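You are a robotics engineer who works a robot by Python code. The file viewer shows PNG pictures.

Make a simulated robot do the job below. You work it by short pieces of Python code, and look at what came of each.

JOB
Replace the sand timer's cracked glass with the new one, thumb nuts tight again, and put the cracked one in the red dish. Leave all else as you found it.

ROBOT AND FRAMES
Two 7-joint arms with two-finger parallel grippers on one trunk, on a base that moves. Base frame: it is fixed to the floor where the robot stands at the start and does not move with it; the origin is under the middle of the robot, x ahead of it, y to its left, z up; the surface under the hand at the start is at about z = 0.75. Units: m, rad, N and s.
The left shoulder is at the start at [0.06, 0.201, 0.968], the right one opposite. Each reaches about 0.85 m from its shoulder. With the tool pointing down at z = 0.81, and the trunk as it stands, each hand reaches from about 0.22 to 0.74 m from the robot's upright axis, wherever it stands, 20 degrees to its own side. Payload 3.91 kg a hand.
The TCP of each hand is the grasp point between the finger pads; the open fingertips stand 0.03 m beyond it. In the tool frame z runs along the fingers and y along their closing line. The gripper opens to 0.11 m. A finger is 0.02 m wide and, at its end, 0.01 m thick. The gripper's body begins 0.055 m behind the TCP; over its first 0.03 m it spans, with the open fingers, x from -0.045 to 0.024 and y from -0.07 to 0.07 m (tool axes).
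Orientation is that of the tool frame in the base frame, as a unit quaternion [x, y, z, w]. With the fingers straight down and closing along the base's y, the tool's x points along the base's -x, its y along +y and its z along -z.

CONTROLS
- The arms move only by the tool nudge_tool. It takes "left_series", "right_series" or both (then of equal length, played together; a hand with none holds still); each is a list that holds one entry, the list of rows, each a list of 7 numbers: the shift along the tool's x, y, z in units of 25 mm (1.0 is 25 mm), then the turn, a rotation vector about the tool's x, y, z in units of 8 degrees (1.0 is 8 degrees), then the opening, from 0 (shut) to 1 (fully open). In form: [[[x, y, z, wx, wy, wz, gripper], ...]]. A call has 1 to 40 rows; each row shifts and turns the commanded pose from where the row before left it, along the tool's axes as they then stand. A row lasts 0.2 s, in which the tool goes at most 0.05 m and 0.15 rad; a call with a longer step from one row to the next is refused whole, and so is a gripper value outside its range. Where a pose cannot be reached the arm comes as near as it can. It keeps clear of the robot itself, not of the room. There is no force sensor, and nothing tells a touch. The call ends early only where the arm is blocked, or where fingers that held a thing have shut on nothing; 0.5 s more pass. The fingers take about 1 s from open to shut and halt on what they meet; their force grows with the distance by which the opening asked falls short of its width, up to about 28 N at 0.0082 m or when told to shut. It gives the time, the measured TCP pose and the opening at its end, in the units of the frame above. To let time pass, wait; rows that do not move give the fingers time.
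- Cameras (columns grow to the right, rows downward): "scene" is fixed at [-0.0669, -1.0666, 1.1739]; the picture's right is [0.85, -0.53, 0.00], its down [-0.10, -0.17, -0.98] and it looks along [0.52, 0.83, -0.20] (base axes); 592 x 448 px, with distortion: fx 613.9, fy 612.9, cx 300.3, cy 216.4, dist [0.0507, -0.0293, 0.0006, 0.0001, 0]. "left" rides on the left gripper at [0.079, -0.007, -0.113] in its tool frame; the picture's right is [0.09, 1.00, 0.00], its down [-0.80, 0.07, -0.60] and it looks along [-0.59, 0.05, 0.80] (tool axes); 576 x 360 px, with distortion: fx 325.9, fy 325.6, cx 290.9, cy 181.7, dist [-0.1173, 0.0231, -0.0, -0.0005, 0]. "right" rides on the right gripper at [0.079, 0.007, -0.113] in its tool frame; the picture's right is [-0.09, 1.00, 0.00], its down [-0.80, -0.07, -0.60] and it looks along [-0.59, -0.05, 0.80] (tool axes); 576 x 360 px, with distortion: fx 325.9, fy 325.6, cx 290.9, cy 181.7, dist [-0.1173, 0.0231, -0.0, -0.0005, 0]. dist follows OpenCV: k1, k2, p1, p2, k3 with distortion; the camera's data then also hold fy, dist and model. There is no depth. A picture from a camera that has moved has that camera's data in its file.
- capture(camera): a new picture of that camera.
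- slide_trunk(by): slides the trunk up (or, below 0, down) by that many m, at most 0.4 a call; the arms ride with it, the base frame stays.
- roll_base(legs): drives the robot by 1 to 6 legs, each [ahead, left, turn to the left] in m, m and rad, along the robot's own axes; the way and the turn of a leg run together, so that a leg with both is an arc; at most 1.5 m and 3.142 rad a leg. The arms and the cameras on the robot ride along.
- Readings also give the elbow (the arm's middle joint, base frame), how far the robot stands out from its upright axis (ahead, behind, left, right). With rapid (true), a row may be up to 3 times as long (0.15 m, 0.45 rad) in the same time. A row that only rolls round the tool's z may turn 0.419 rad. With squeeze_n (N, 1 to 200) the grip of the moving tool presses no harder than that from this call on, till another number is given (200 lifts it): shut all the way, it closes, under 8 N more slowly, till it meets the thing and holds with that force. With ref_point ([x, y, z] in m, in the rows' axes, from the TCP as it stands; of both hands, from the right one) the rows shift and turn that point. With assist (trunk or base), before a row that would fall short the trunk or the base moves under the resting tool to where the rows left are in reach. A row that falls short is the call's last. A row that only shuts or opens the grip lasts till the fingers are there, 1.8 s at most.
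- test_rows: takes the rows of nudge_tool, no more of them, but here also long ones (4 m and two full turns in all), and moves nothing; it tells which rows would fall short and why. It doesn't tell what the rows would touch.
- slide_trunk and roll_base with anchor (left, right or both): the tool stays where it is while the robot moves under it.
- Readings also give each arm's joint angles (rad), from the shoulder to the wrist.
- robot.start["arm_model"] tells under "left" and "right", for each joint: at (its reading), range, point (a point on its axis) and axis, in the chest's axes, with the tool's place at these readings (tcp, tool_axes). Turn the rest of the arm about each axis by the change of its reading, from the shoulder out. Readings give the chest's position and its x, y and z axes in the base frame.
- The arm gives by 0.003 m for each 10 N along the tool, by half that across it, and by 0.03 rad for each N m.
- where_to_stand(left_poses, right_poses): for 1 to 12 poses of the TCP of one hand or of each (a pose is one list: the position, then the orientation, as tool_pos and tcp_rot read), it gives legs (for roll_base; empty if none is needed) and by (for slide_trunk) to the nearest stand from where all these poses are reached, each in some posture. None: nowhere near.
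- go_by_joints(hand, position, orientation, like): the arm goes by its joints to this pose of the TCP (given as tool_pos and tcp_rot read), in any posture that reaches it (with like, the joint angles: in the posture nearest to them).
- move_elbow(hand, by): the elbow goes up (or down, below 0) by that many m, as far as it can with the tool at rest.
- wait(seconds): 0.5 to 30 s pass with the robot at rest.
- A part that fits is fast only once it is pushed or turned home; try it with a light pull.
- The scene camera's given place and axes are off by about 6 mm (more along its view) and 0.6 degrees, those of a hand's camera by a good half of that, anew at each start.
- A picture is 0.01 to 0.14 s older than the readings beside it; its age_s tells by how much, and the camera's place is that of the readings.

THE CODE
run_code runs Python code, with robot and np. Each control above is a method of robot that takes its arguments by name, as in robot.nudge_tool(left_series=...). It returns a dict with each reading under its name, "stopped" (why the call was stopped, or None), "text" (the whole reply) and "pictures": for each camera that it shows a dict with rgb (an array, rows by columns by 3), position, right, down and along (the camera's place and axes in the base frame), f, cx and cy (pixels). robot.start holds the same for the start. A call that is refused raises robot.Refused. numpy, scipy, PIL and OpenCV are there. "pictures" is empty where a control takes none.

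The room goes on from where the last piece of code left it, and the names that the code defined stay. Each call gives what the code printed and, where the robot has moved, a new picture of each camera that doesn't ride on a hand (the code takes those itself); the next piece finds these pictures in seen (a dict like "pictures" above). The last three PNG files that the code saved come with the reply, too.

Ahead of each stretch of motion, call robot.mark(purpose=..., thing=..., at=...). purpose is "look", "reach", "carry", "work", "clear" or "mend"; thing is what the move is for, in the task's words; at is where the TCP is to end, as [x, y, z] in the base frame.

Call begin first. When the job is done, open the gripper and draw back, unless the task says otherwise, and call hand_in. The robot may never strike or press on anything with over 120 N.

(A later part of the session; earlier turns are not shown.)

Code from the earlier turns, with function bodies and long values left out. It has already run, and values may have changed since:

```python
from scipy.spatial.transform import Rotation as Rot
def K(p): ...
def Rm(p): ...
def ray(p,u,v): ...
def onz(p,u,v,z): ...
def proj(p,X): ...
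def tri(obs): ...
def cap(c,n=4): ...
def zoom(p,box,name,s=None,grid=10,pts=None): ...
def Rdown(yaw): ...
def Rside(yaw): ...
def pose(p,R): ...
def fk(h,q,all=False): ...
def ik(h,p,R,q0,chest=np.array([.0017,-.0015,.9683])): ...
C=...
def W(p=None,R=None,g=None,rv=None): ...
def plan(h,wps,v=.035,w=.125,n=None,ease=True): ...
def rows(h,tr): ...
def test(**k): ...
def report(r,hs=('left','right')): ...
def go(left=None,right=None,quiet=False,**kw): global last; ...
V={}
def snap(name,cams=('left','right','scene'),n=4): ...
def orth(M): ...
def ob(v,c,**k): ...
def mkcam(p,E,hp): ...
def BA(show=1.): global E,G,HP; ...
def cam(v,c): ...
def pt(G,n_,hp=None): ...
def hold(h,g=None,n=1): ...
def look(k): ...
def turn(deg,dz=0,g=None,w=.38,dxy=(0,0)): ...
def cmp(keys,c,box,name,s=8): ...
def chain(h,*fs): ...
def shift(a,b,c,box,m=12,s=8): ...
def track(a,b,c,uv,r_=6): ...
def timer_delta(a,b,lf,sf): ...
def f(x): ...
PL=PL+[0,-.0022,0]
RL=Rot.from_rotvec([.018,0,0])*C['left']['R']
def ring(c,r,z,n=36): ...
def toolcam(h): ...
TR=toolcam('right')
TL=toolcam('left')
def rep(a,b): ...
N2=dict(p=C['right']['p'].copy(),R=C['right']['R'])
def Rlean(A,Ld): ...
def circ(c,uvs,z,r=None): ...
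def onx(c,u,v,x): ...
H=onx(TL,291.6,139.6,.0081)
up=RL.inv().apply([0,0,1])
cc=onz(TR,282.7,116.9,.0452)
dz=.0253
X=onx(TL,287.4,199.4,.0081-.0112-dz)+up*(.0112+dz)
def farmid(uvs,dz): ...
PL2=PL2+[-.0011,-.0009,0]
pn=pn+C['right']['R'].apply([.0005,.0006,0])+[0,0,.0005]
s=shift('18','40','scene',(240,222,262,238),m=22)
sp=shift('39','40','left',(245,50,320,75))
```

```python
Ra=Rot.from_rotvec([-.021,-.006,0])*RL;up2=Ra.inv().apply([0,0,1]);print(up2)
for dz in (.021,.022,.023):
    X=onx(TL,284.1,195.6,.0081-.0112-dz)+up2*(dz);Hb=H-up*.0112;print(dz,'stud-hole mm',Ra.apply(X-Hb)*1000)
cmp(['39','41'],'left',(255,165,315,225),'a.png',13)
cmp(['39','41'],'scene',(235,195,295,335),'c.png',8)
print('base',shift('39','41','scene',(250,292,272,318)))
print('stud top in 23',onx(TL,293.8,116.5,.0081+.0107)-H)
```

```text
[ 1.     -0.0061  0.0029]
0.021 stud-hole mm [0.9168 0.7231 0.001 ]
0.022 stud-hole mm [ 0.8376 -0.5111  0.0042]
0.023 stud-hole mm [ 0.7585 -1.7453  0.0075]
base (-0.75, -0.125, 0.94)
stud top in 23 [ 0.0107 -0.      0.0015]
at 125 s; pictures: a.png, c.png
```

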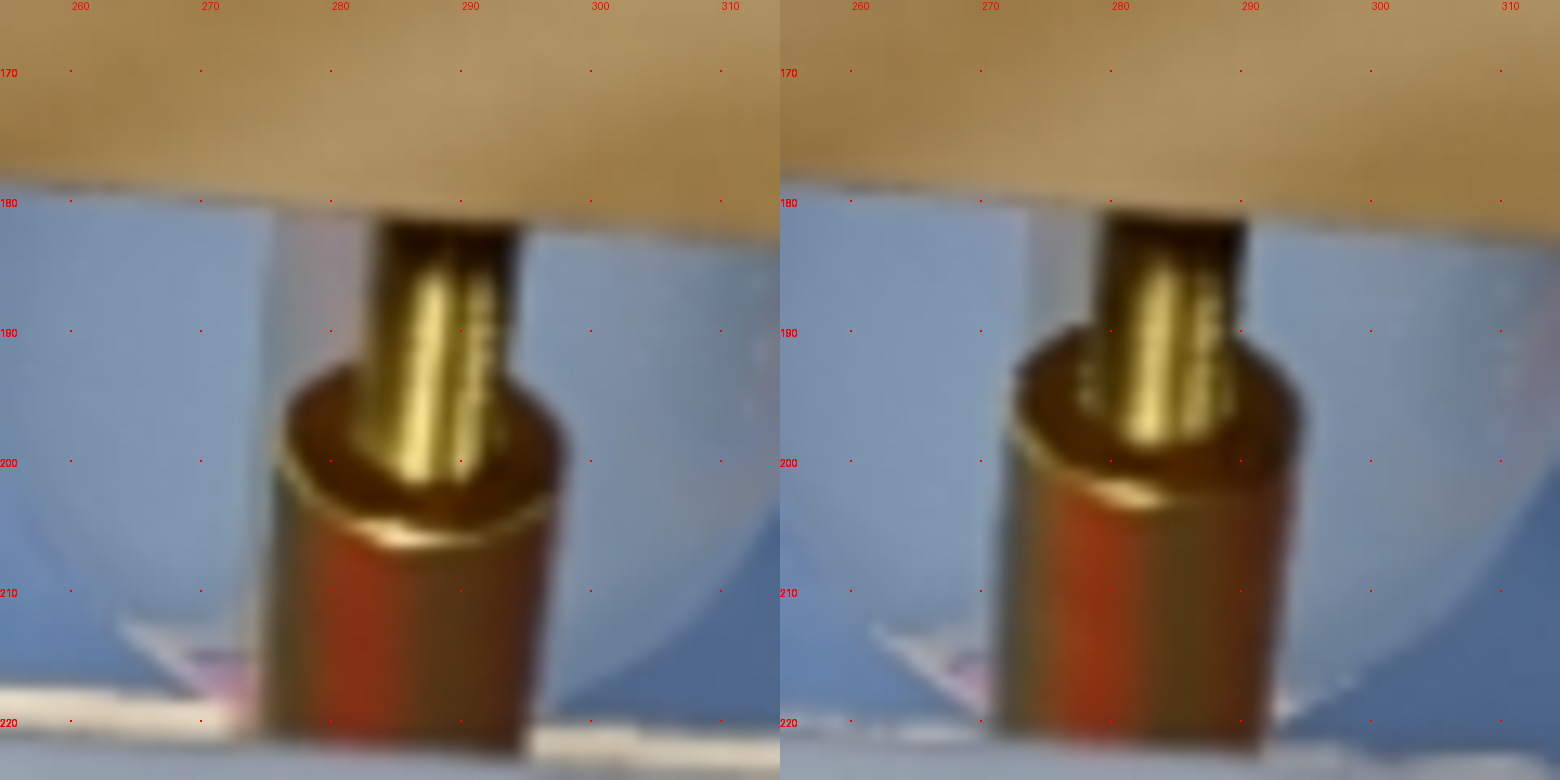

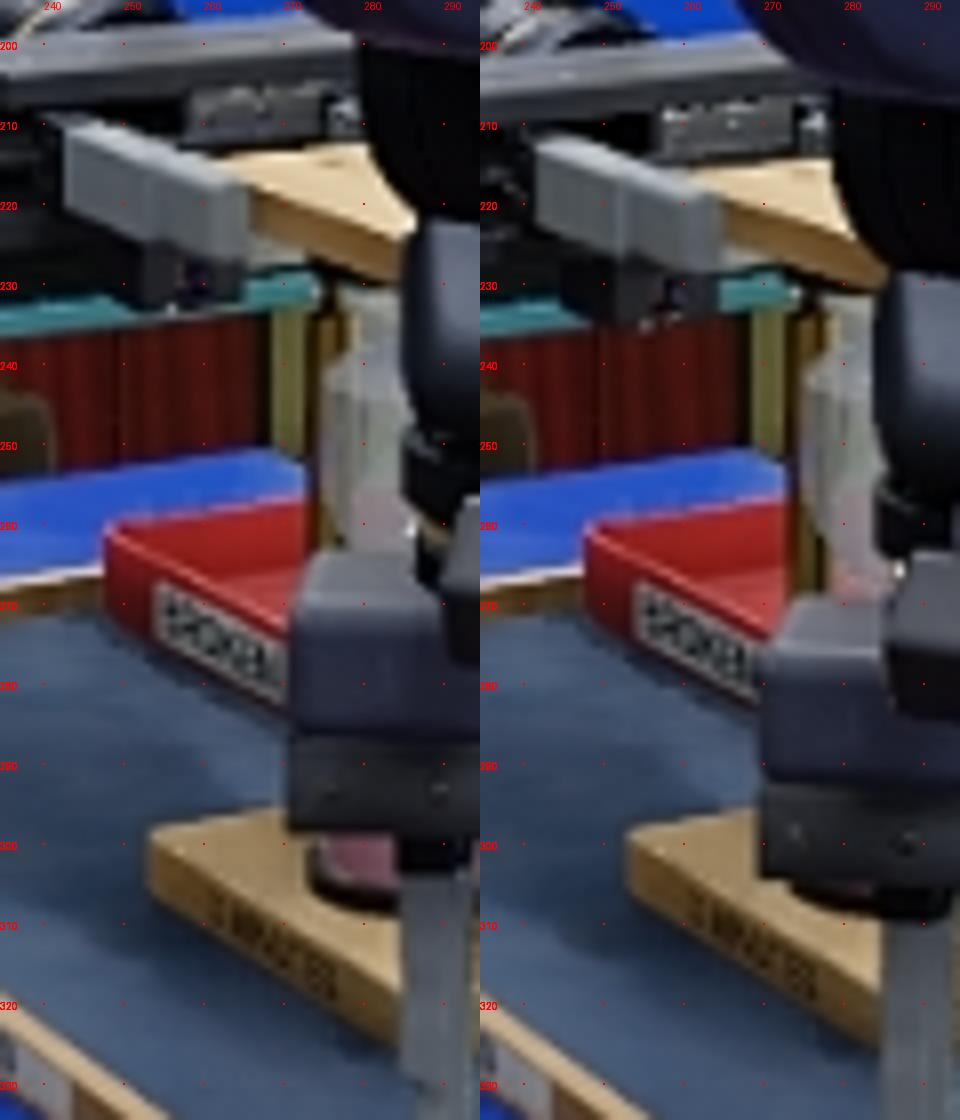

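```python
robot.mark(purpose='mend',thing="sand timer's top plate",at=list(map(float,PL)))
PL2=PL2+[.0004,-.0008,0]
r=go(left=plan('left',[W(PL2+[0,0,.0235])],n=3))
def meas(k):
    snap(k,('left','scene'))
    sc=shift('18',k,'scene',(240,222,262,238),m=22); s=shift('39',k,'left',(273,190,301,212),m=15)
    print('scene',sc,'dz',-sc[1]/.5025,'post',s,'bg',shift('39',k,'left',(430,0,470,30)),'base',shift('39',k,'scene',(250,295,266,314)),'far',shift('39',k,'left',(232,210,250,218),m=5),'plate',shift('39',k,'left',(246,51,260,65)))
    for dz in (-sc[1]/502.5,C['left']['p'][2]-PL[2]):
        X=onx(TL,287.4+s[0],199.4+s[1],.0081-.0112-dz)+up*(.0112+dz);print(round(dz,4),'stud-hole mm',RL.apply(X-H)*1000)
meas('42')
cmp(['39','42'],'left',(230,165,325,225),'a.png',9)
```

```text
t 125.9 chest [0.0023, -0.0002, 0.968]
left cmd [ 0.5182 -0.0348  0.9355] err mm [ 0.8 -0.1 -0.3] rot [0.003 0.003 0.001] w 0.0597 q [0.05 0.92 0.14 1.56 1.26 1.2  0.74]
right cmd [ 0.4454 -0.2751  0.789 ] err mm [-1.9  1.5  2.9] rot [ 0.004 -0.     0.001] w 0.0342 q [ 0.32  0.57  0.22  1.86 -0.67  0.8  -0.55]
scene (-0.25, -11.875, 0.97) dz 23.631840796019905 post (-3.0, 0.0, 0.98) bg (0.375, 0.0, 0.98) base (0.0, 0.0, 1.0) far (-1.875, 0.0, 1.0) plate (0.0, -1.625, 1.0)
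0.0236 stud-hole mm [0.4243 1.0389 0.0131]
0.0235 stud-hole mm [0.4357 1.195  0.0159]
at 126 s; pictures: scene, a.png
```

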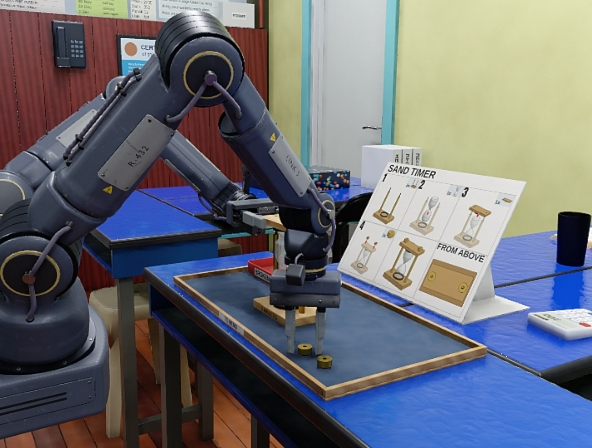

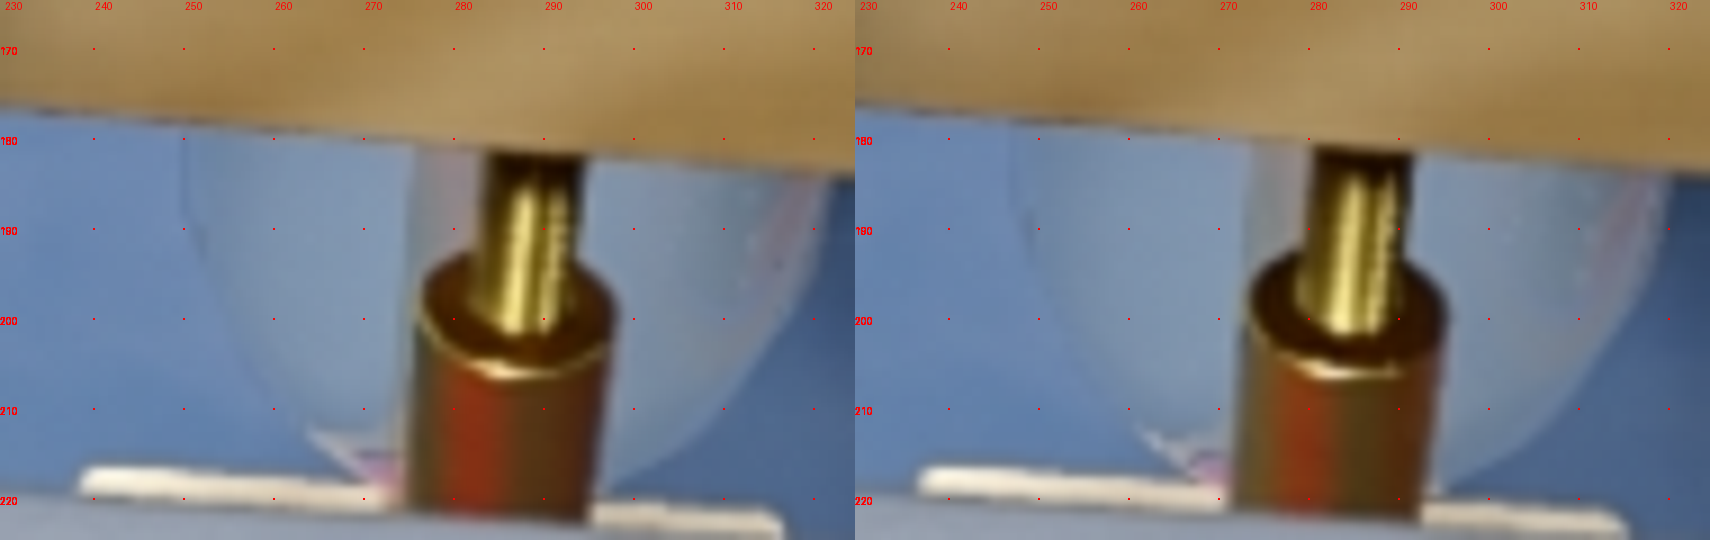

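```python
def edge(k,c,v0,v1,u0,u1,ch=None,sign=1):
    im=V[k,c]['rgb'].astype(float);out=[]
    g=(im[...,0]-im[...,2]) if ch is None else im[...,ch]
    for v in range(v0,v1):
        d=np.diff(g[v,u0:u1+1])*sign;i=int(np.argmax(d));a=max(i-2,0);w=np.clip(d[a:i+3],0,None)**1.5
        out.append((u0+.5+np.sum(w*np.arange(a,a+len(w)))/w.sum(),v))
    return np.array(out)
for k,u0,u1 in (('38',269,277),('39',271,278),('42',269,276),('26',268,276)):
    e=edge(k,'left',182,191,u0,u1) if k in('39','42') else edge(k,'left',193,202,u0-1,u1-1)
    m=np.median(e,0);print(k,m,onz(TL,*m,.1135))
print('far hole',onz(TL,292.4,67.5,.1125),'post r',(onz(TL,276.3,198.4,.014)-onz(TL,298.3,200.4,.014))/2)
for k,a in (('39',0),('42',-3)):
    l=edge(k,'left',208,215,270+a,279+a).mean(0);rr=edge(k,'left',208,215,292+a,301+a,sign=-1).mean(0);print(k,onz(TL,*l,.014),onz(TL,*rr,.014))
```

```text
38 [273.1777 197.    ] [-0.1084 -0.006   0.1135]
39 [275.4536 186.    ] [-0.0956 -0.0048  0.1135]
42 [273.321 186.   ] [-0.0958 -0.0067  0.1135]
26 [272.3862 197.    ] [-0.1084 -0.0068  0.1135]
far hole [0.0104 0.0001 0.1125] post r [ 0.0001 -0.0057  0.    ]
39 [-0.036 -0.004  0.014] [-0.035   0.0064  0.014 ]
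42 [-0.0362 -0.0061  0.014 ] [-0.0351  0.0053  0.014 ]
at 126 s; pictures: none, as the robot has not moved
```

```python
RL2=Rot.from_rotvec([.006,-.001,.007])*RL
PL2=PL2+[.0002,.0006,0]
r=go(left=plan('left',[W(PL2+[0,0,.0232],RL2),W(PL2+[0,0,.019])],n=4,v=.004,ease=False))
meas('43')
cmp(['42','43'],'left',(230,165,325,225),'a.png',9)
```

```text
t 126.9 chest [0.0024, -0.0002, 0.9681]
left cmd [ 0.5184 -0.0342  0.931 ] err mm [ 0.8 -0.4  0.3] rot [ 0.002  0.001 -0.001] w 0.0597 q [0.05 0.92 0.13 1.57 1.27 1.19 0.73]
right cmd [ 0.4454 -0.2751  0.789 ] err mm [-1.8  1.6  2.7] rot [0.002 0.001 0.002] w 0.0342 q [ 0.32  0.57  0.22  1.86 -0.67  0.79 -0.55]
scene (-0.375, -9.625, 0.97) dz 19.154228855721396 post (-1.25, -7.625, 0.88) bg (11.25, 0.0, 0.44) base (0.0, 0.0, 1.0) far (0.25, -5.0, 0.95) plate (0.0, -1.75, 0.98)
0.0192 stud-hole mm [-0.1038  0.2426 -0.0006]
0.019 stud-hole mm [-0.0891  0.4344  0.0029]
at 127 s; pictures: scene, a.png
```

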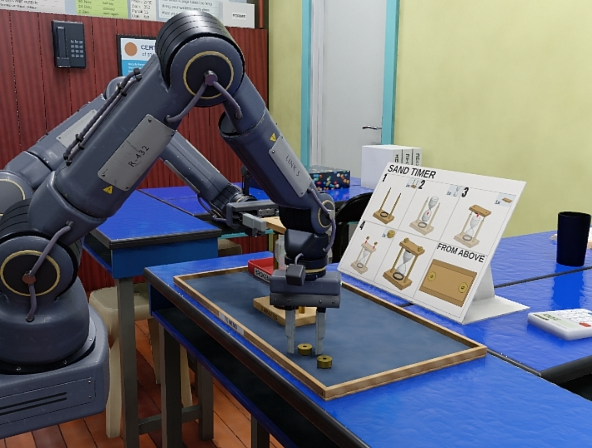

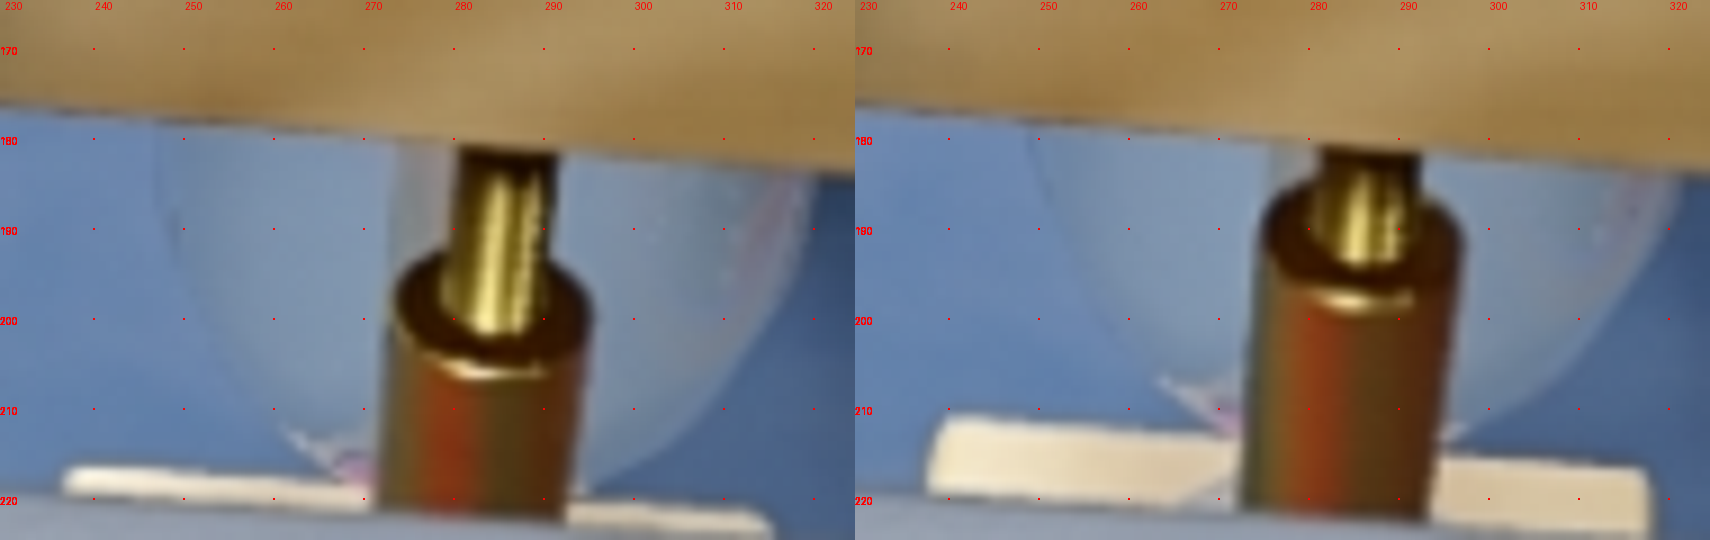

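```python
robot.mark(purpose='carry',thing="sand timer's top plate",at=list(map(float,PL2)))
r=go(left=plan('left',[W(PL2+[0,0,-.001])],n=6))
snap('44')
print(shift('18','44','scene',(240,222,262,238),m=22),shift('23','44','left',(246,51,260,65)),'base',shift('23','44','left',(230,194,246,215)),shift('23','44','left',(308,198,325,218)))
print('studs',shift('23','44','left',(284,111,303,126)),shift('23','44','left',(286,47,299,58)))
cmp(['23','44'],'left',(200,30,380,225),'a.png',4)
zoom(V['44','right'],(200,60,385,205),'b.png',s=5)
cmp(['23','44'],'left',(265,40,320,155),'c.png',9)
```

```text
t 128.3 chest [0.0025, -0.0004, 0.9681]
left cmd [ 0.5184 -0.0342  0.911 ] err mm [-0.7  0.3  1.8] rot [ 0.002 -0.001  0.001] w 0.0597 q [0.07 0.96 0.13 1.56 1.27 1.18 0.69]
right cmd [ 0.4454 -0.2751  0.789 ] err mm [-2.1  1.2  2.9] rot [ 0.003 -0.001  0.001] w 0.0342 q [ 0.32  0.57  0.22  1.86 -0.67  0.79 -0.55]
(-0.875, -0.75, 0.98) (0.0, -1.75, 0.96) base (0.875, -1.125, 1.0) (0.5, -0.875, 1.0)
studs (-1.875, 2.125, 0.98) (0.375, 0.125, 0.85)
b.png scale 5 box (200, 60, 385, 205)
at 128 s; pictures: scene, a.png, b.png, c.png
```

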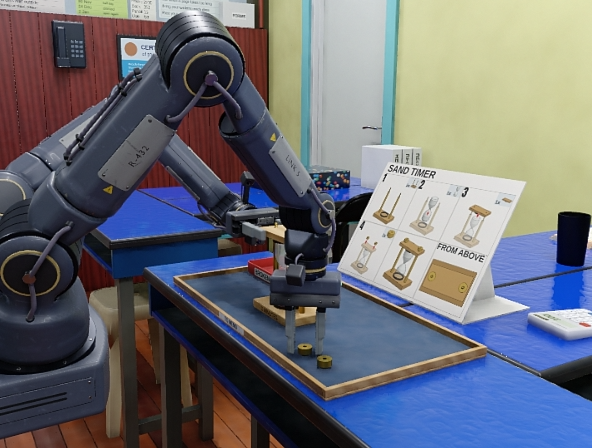

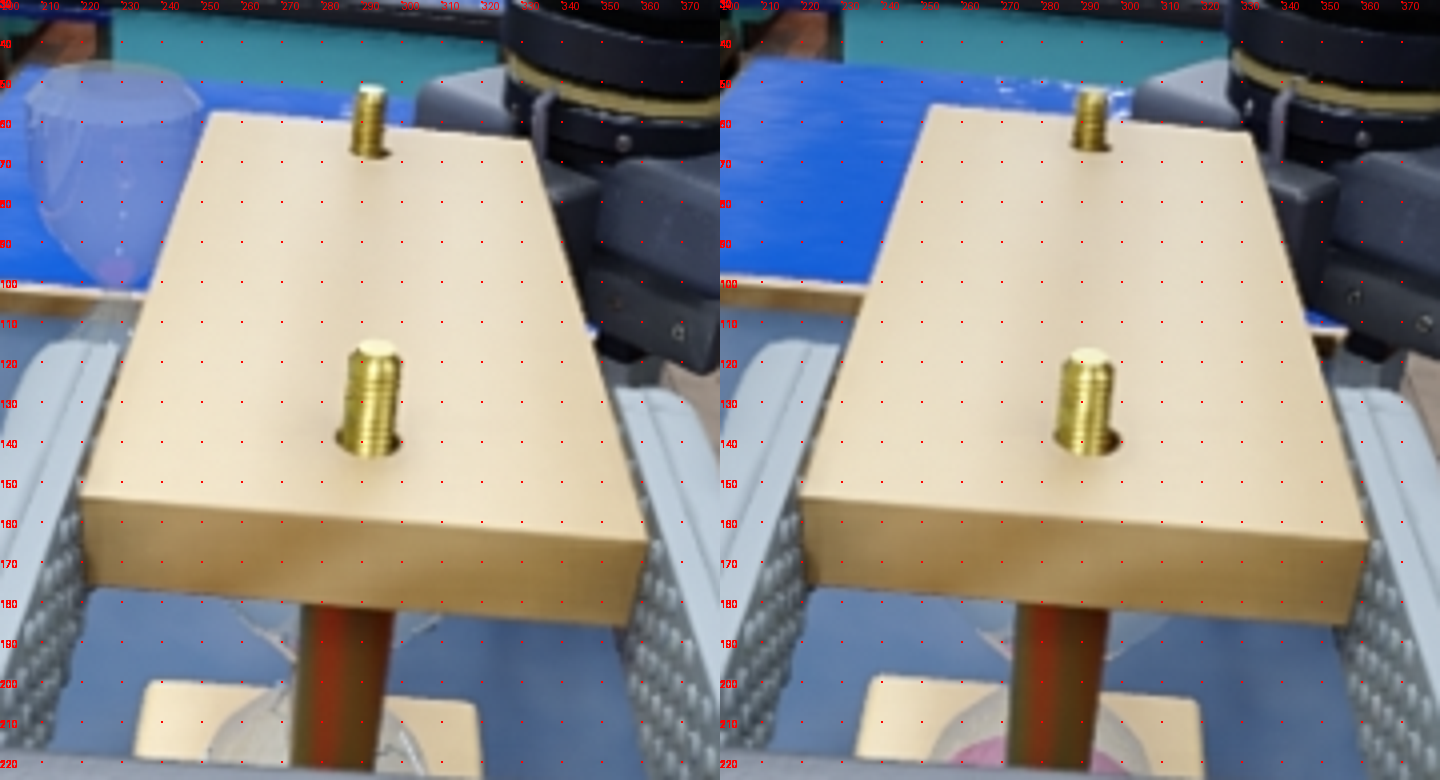

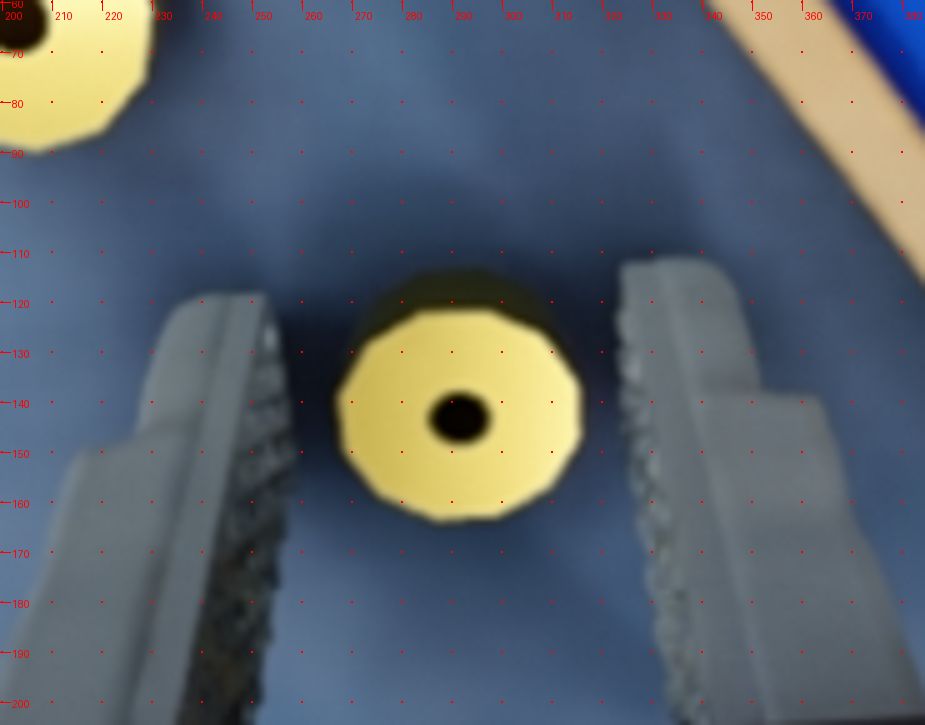

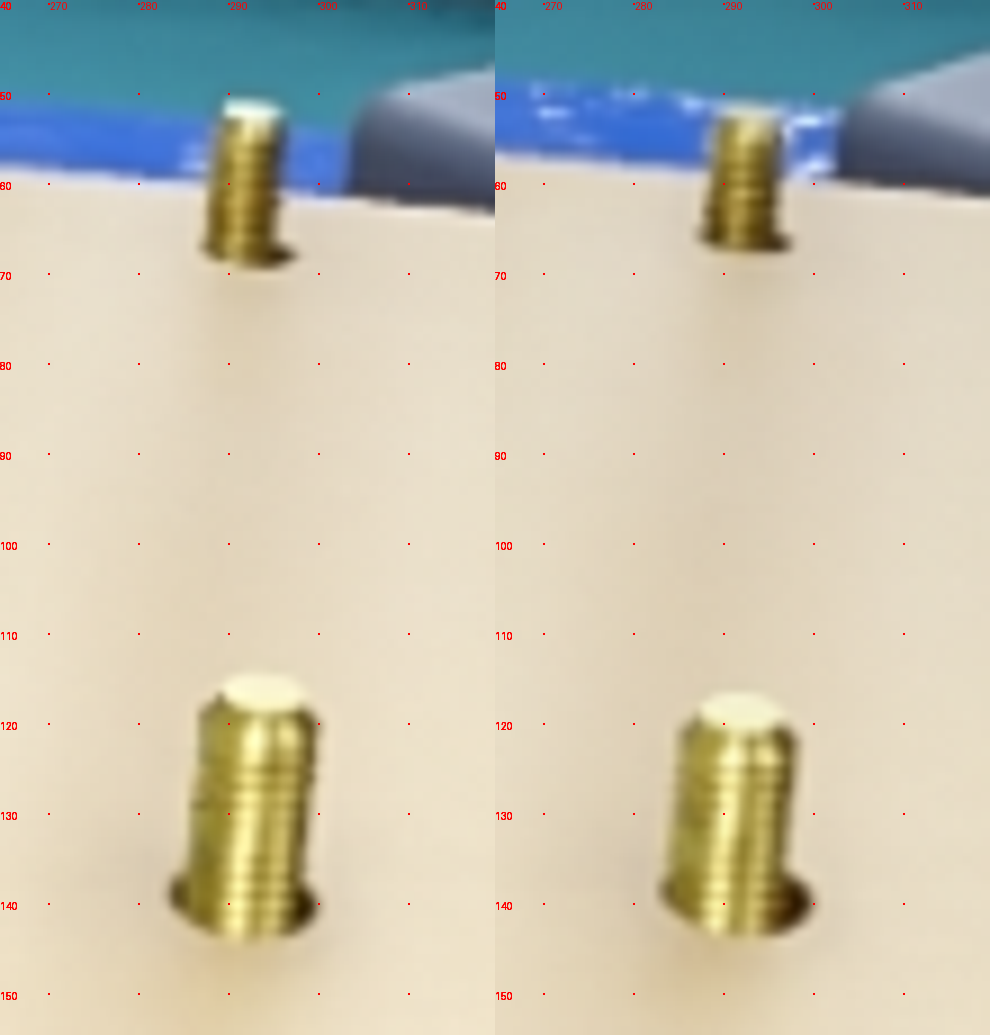

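```python
robot.mark(purpose='work',thing="sand timer's top plate",at=list(map(float,PL2)))
tl=plan('left',[W(PL2+[.0006,0,-.0025])],n=2)
r=go(left=tl)
snap('45')
def seat(k):
    print('hand',shift('18',k,'scene',(240,222,262,238),m=22),'plate far',shift('23',k,'left',(246,51,260,65)),'near',shift('23',k,'left',(214,146,228,160)),'base',shift('23',k,'left',(230,194,246,215)),shift('23',k,'left',(308,198,325,218)))
    print('studs',shift('23',k,'left',(284,111,303,126)),shift('23',k,'left',(286,47,299,58)))
seat('45')
robot.mark(purpose='reach',thing='left thumb nut',at=list(map(float,C['right']['p'])))
r=go(right=hold('right',0),squeeze_n=200)
snap('46')
cmp(['23','45'],'left',(265,40,320,155),'c.png',9)
cmp(['3','45','46'],'right',(250,100,330,175),'b.png',6)
```

```text
t 128.9 chest [0.0021, -0.0004, 0.9682]
left cmd [ 0.519  -0.0342  0.9095] err mm [-0.8  0.7  1.8] rot [ 0.001 -0.     0.006] w 0.0597 q [0.07 0.96 0.13 1.56 1.27 1.18 0.69]
right cmd [ 0.4454 -0.2751  0.789 ] err mm [-2.4  1.2  3.1] rot [ 0.003 -0.001  0.001] w 0.0342 q [ 0.32  0.57  0.22  1.86 -0.67  0.79 -0.55]
hand (-0.75, -0.125, 0.97) plate far (0.0, -1.75, 0.96) near (0.0, 0.0, 1.0) base (0.875, -2.125, 1.0) (0.625, -2.0, 1.0)
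studs (-1.625, -0.375, 0.98) (-0.125, -1.75, 0.83)
t 130.3 chest [0.002, -0.0004, 0.9681]
left cmd [ 0.519  -0.0342  0.9095] err mm [-0.7  0.8  1.8] rot [ 0.003 -0.     0.004] w 0.0597 q [0.07 0.96 0.13 1.56 1.27 1.19 0.69]
right cmd [ 0.4454 -0.2751  0.789 ] err mm [-2.3  0.8  2.7] rot [0.002 0.001 0.001] w 0.0229 q [ 0.32  0.57  0.22  1.86 -0.67  0.8  -0.55]
at 130 s; pictures: scene, c.png, b.png
```

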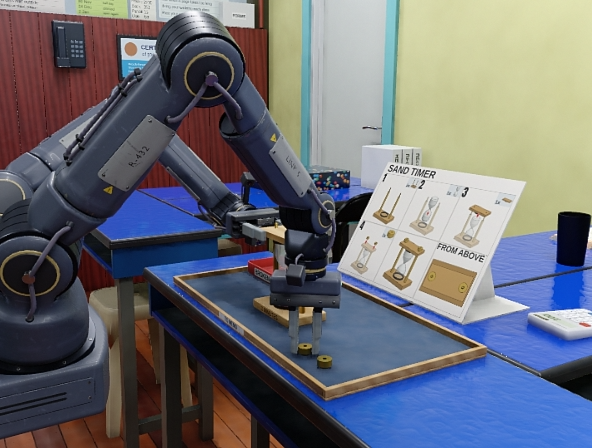

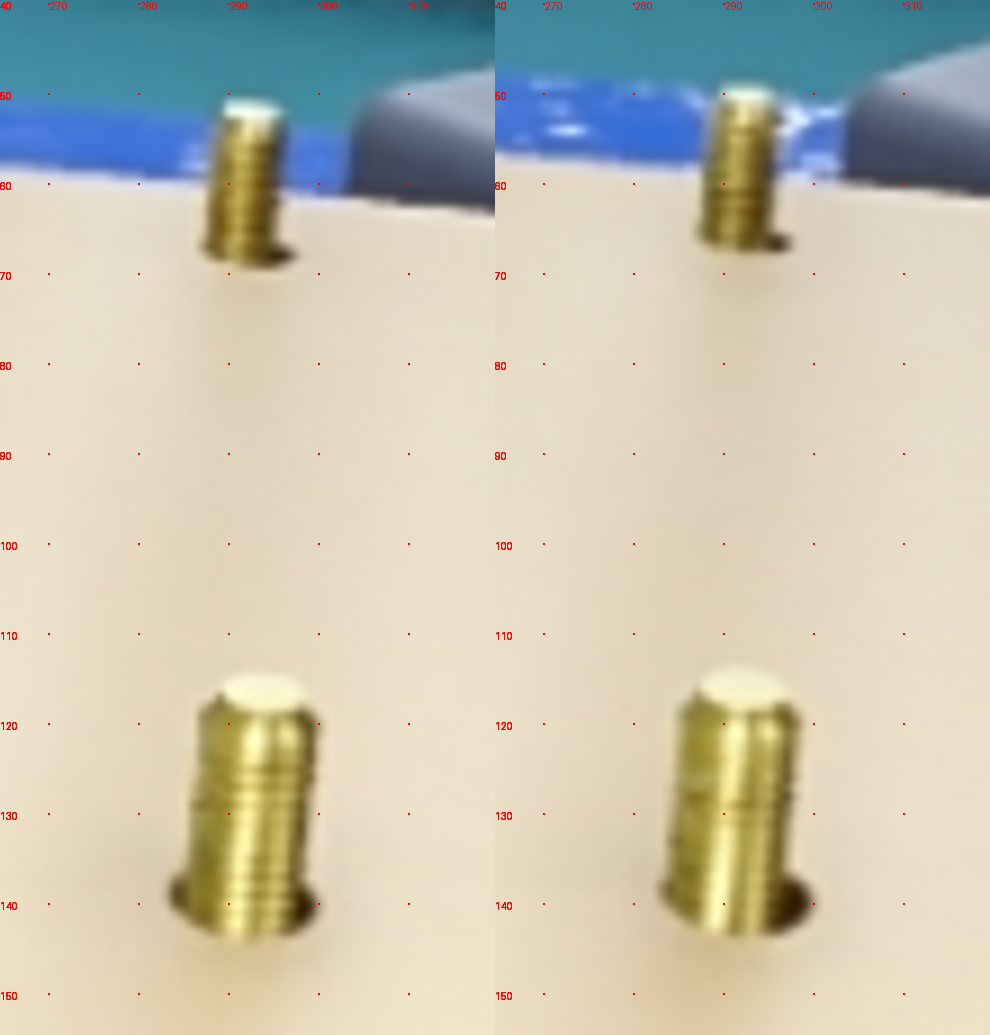

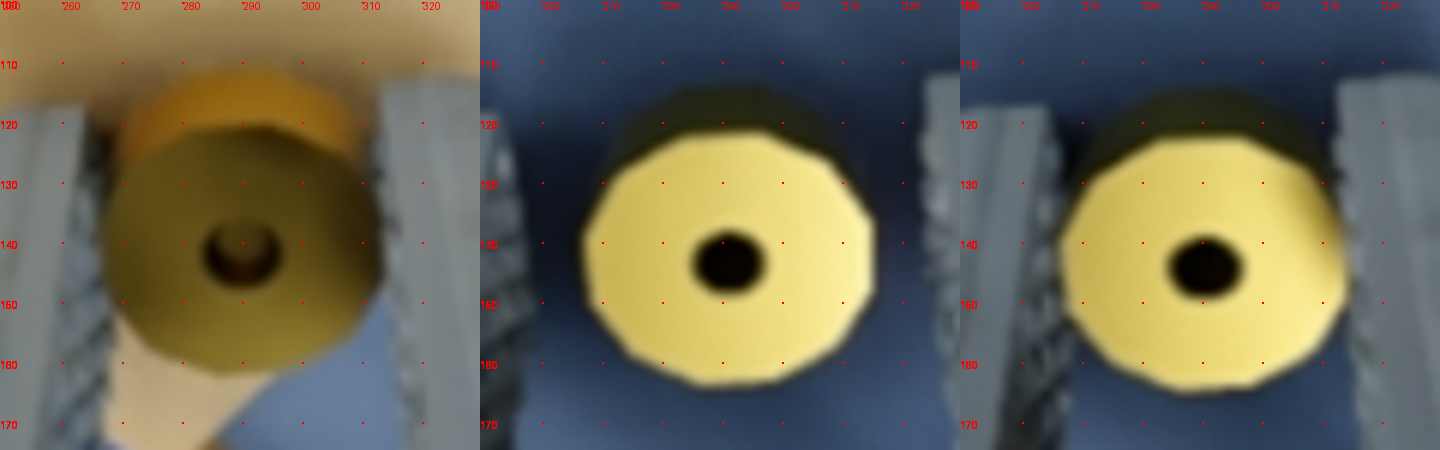

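```python
AP2=np.array([.5195,-.0497,.952])
robot.mark(purpose='carry',thing='left thumb nut',at=list(map(float,AP2)))
p=C['right']['p'];R90=Rdown(np.radians(90))
tr=plan('right',[W(p+[0,0,.04]),W([.45,-.262,.92],Rdown(np.radians(66))),W([.478,-.19,.99],Rdown(np.radians(78))),W([.514,-.068,.992],R90),W([AP2[0],AP2[1],.966])],v=.03)
r=go(right=tr)
snap('47');seat('47')
zoom(V['47','left'],(245,50,345,155),'a.png')
zoom(V['47','right'],(200,60,385,205),'b.png',s=6)
zoom(V['47','scene'],(225,170,375,335),'c.png',s=6)
```

```text
t 133.9 chest [0.0023, 0.0001, 0.968]
left cmd [ 0.519  -0.0342  0.9095] err mm [-0.6  1.   1.8] rot [-0.004 -0.001 -0.001] w 0.0597 q [0.07 0.96 0.13 1.56 1.26 1.19 0.69]
right cmd [ 0.5195 -0.0497  0.966 ] err mm [-2.6  2.1  2. ] rot [ 0.001  0.001 -0.003] w 0.0229 q [-0.15  0.74  0.51  1.27 -0.63  1.44 -0.83]
hand (-0.75, 0.0, 0.99) plate far (-3.5, -12.0, 0.36) near (0.0, 0.0, 1.0) base (1.0, -1.75, 1.0) (0.75, -1.75, 1.0)
studs (-1.75, 6.25, 0.24) (0.0, -1.625, 0.87)
a.png scale 11 box (245, 50, 345, 155)
b.png scale 6 box (200, 60, 385, 205)
c.png scale 6 box (225, 170, 375, 335)
at 134 s; pictures: scene, a.png, b.png, c.png
```

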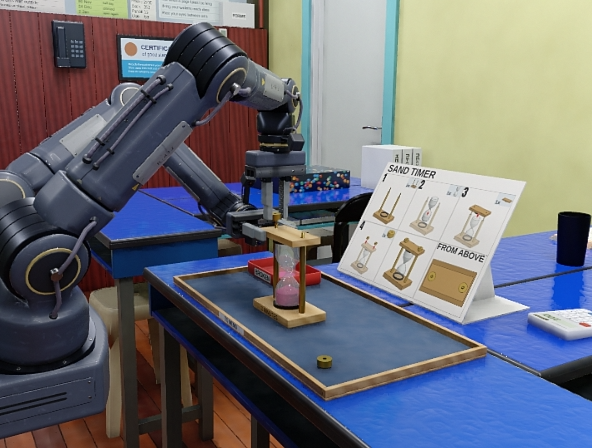

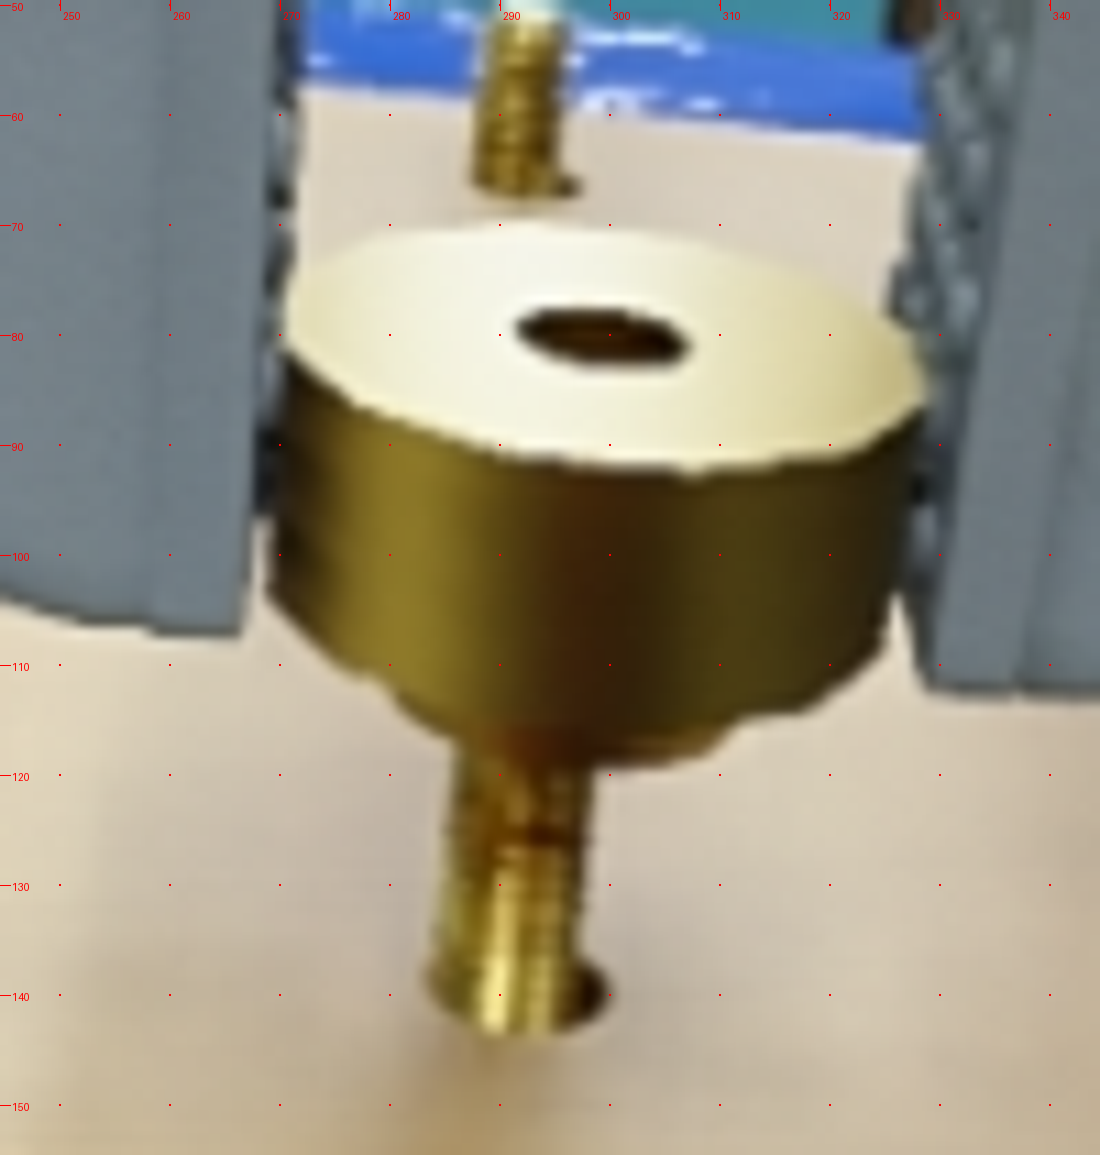

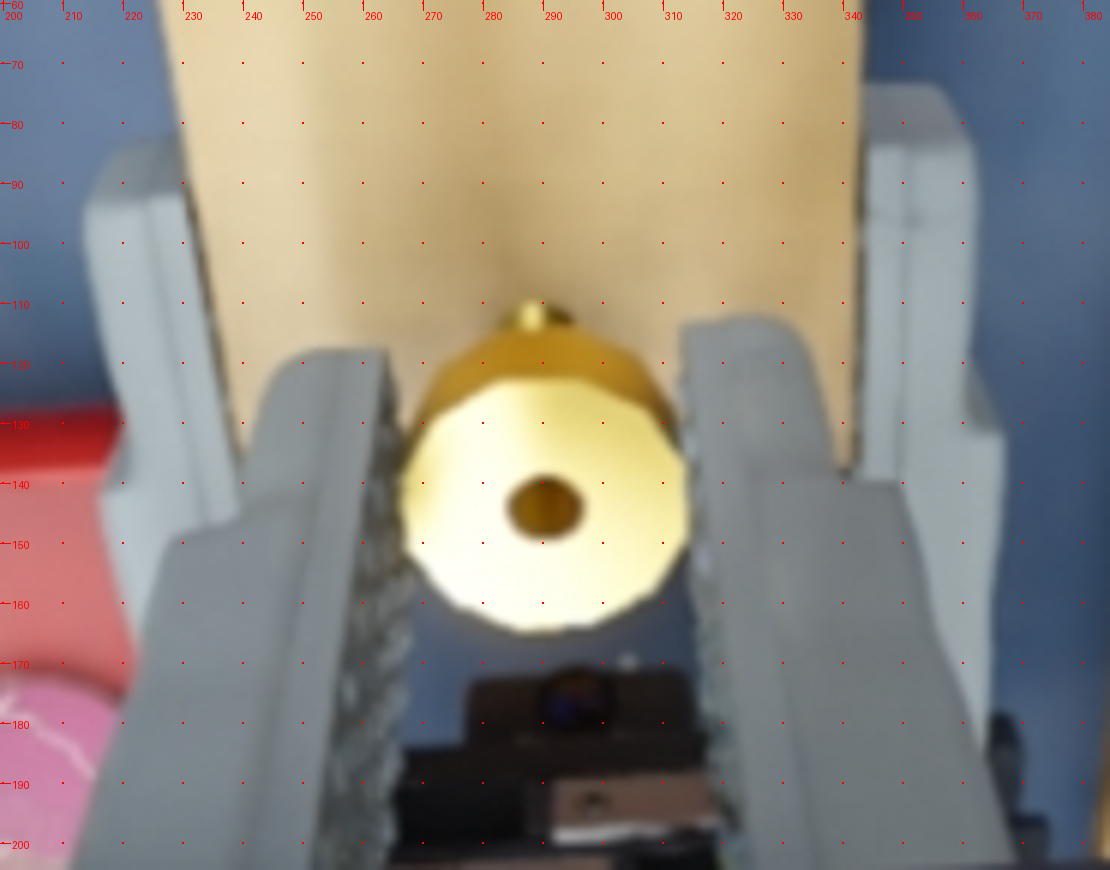

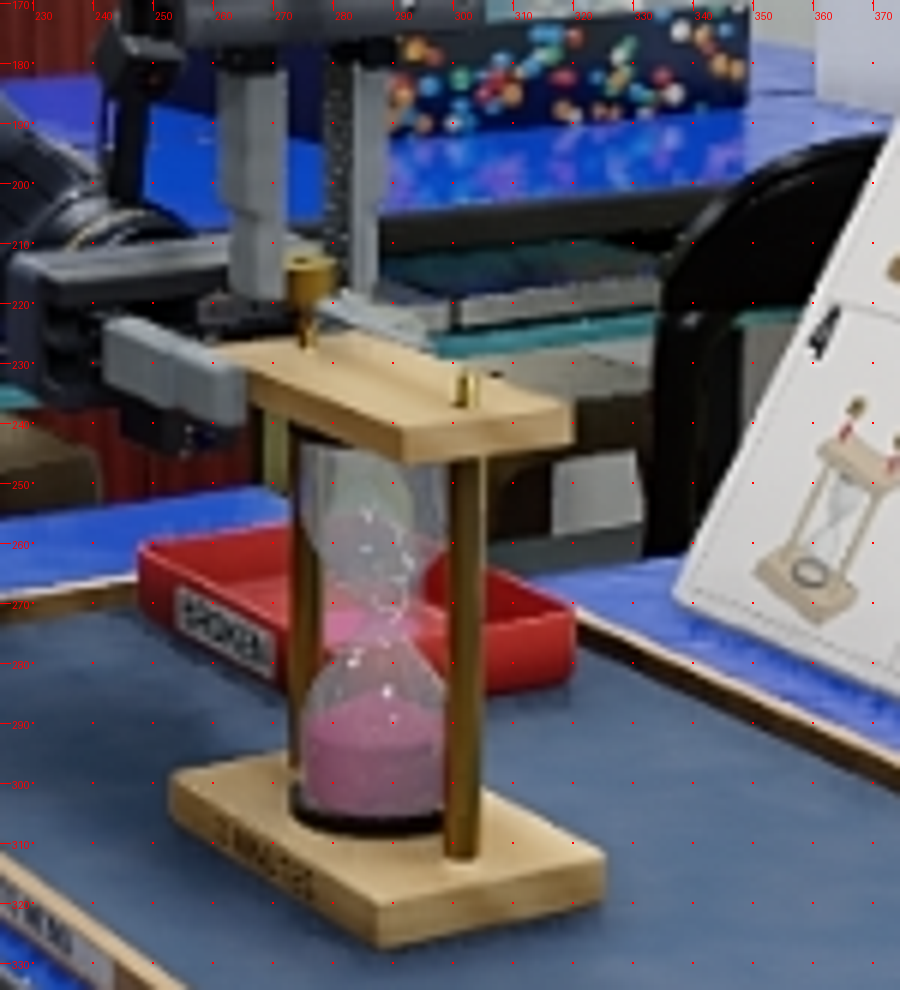

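```python
upL=RL2.inv().apply([0,0,1])
def nutoff(nl,tip,xplate,nr,holeedge,hs,zn=.019):
    S_=onx(TL,*tip,xplate+.0114);R=C['right']['R']
    for h in hs:
        N=onx(TL,*nl,xplate+h);dl=RL2.apply(S_-N)
        s=f'h {h*1000:.1f} left: stud-nut {dl[:2]*1000}'
        if holeedge is not None:
            Hh=onz(TR,*holeedge,zn+h)-[.00365,0,0];dr=R.apply(Hh-onz(TR,*nr,zn));s+=f' right: hole-nut {dr[:2]*1000}'
        print(s)
print('stud-hole',RL2.apply(onx(TL,292.2,116.1,.0081+.0114)-H))
nutoff((299.3,80.3),(292.2,116.1),.0081,(290.5,144),(289.3,109.2),[.026,.027,.0275,.028,.029])
zoom(V['47','right'],(275,100,305,125),'b.png',s=30,grid=5)
```

```text
stud-hole [ 0.0008 -0.0006  0.0114]
h 26.0 left: stud-nut [1.6828 4.7   ] right: hole-nut [ 0.0112 -2.8211]
h 27.0 left: stud-nut [1.474  1.8151] right: hole-nut [ 0.0505 -2.3771]
h 27.5 left: stud-nut [1.3697 0.3727] right: hole-nut [ 0.0702 -2.155 ]
h 28.0 left: stud-nut [ 1.2653 -1.0698] right: hole-nut [ 0.0899 -1.933 ]
h 29.0 left: stud-nut [ 1.0565 -3.9547] right: hole-nut [ 0.1293 -1.489 ]
b.png scale 30 box (275, 100, 305, 125)
at 134 s; pictures: b.png
```

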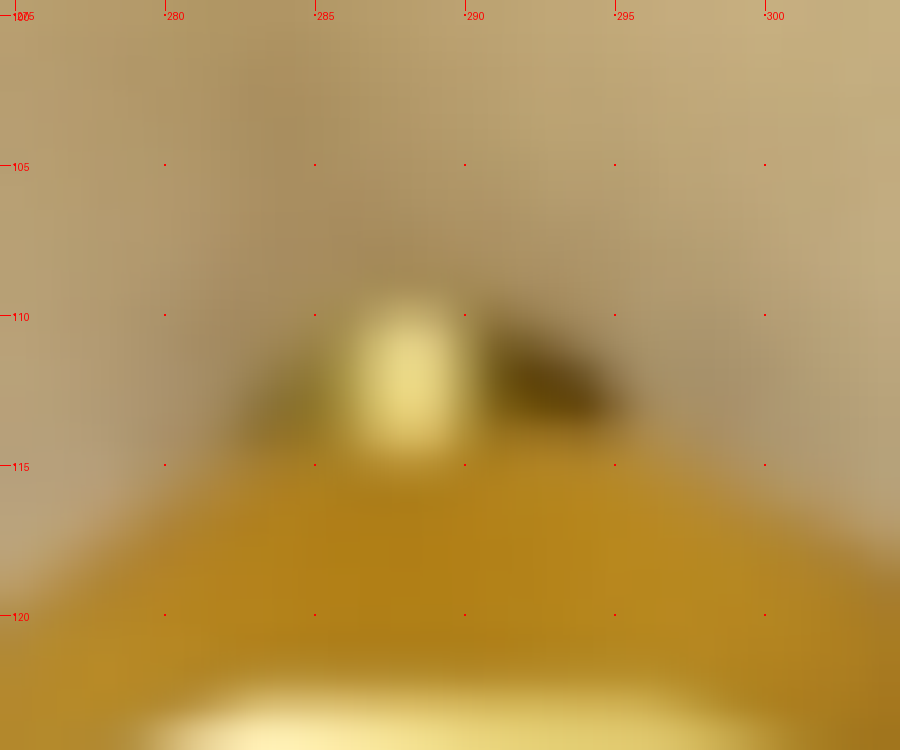

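```python
r=go(right=plan('right',[W(C['right']['p']+[.0011,-.0018,-.0013])],n=2))
snap('48')
s=shift('47','48','left',(285,72,315,95));s2=shift('47','48','right',(340,70,368,100));s3=shift('47','48','right',(208,78,236,108));print(s,s2,s3,shift('47','48','left',(280,130,303,147)))
nutoff((299.3+s[0],80.3+s[1]),(292.2,116.1),.0081,(290.5,144),(289.1+(s2[0]+s3[0])/2,109.5+(s2[1]+s3[1])/2+.1),[.026,.0265,.027,.0275,.028])
cmp(['47','48'],'left',(255,55,345,155),'a.png',8)
cmp(['47','48'],'right',(270,95,310,130),'b.png',16)
```

```text
t 134.6 chest [0.0023, 0.0001, 0.968]
left cmd [ 0.519  -0.0342  0.9095] err mm [-0.5  1.   1.8] rot [-0.    -0.001 -0.001] w 0.0597 q [0.07 0.96 0.13 1.56 1.26 1.19 0.69]
right cmd [ 0.5206 -0.0515  0.9647] err mm [-1.3  2.4  2.9] rot [ 0.003  0.003 -0.003] w 0.0229 q [-0.14  0.74  0.51  1.26 -0.63  1.44 -0.84]
(-7.125, 0.125, 0.99) (5.5, 5.75, 0.99) (5.375, 5.5, 0.99) (0.0, 0.0, 0.96)
h 26.0 left: stud-nut [-1.3286  3.7732] right: hole-nut [-2.5014  0.9346]
h 26.5 left: stud-nut [-1.4002  2.3408] right: hole-nut [-2.4895  1.1682]
h 27.0 left: stud-nut [-1.4717  0.9085] right: hole-nut [-2.4775  1.4018]
h 27.5 left: stud-nut [-1.5432 -0.5238] right: hole-nut [-2.4656  1.6354]
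h 28.0 left: stud-nut [-1.6148 -1.9562] right: hole-nut [-2.4537  1.869 ]
at 135 s; pictures: scene, a.png, b.png
```

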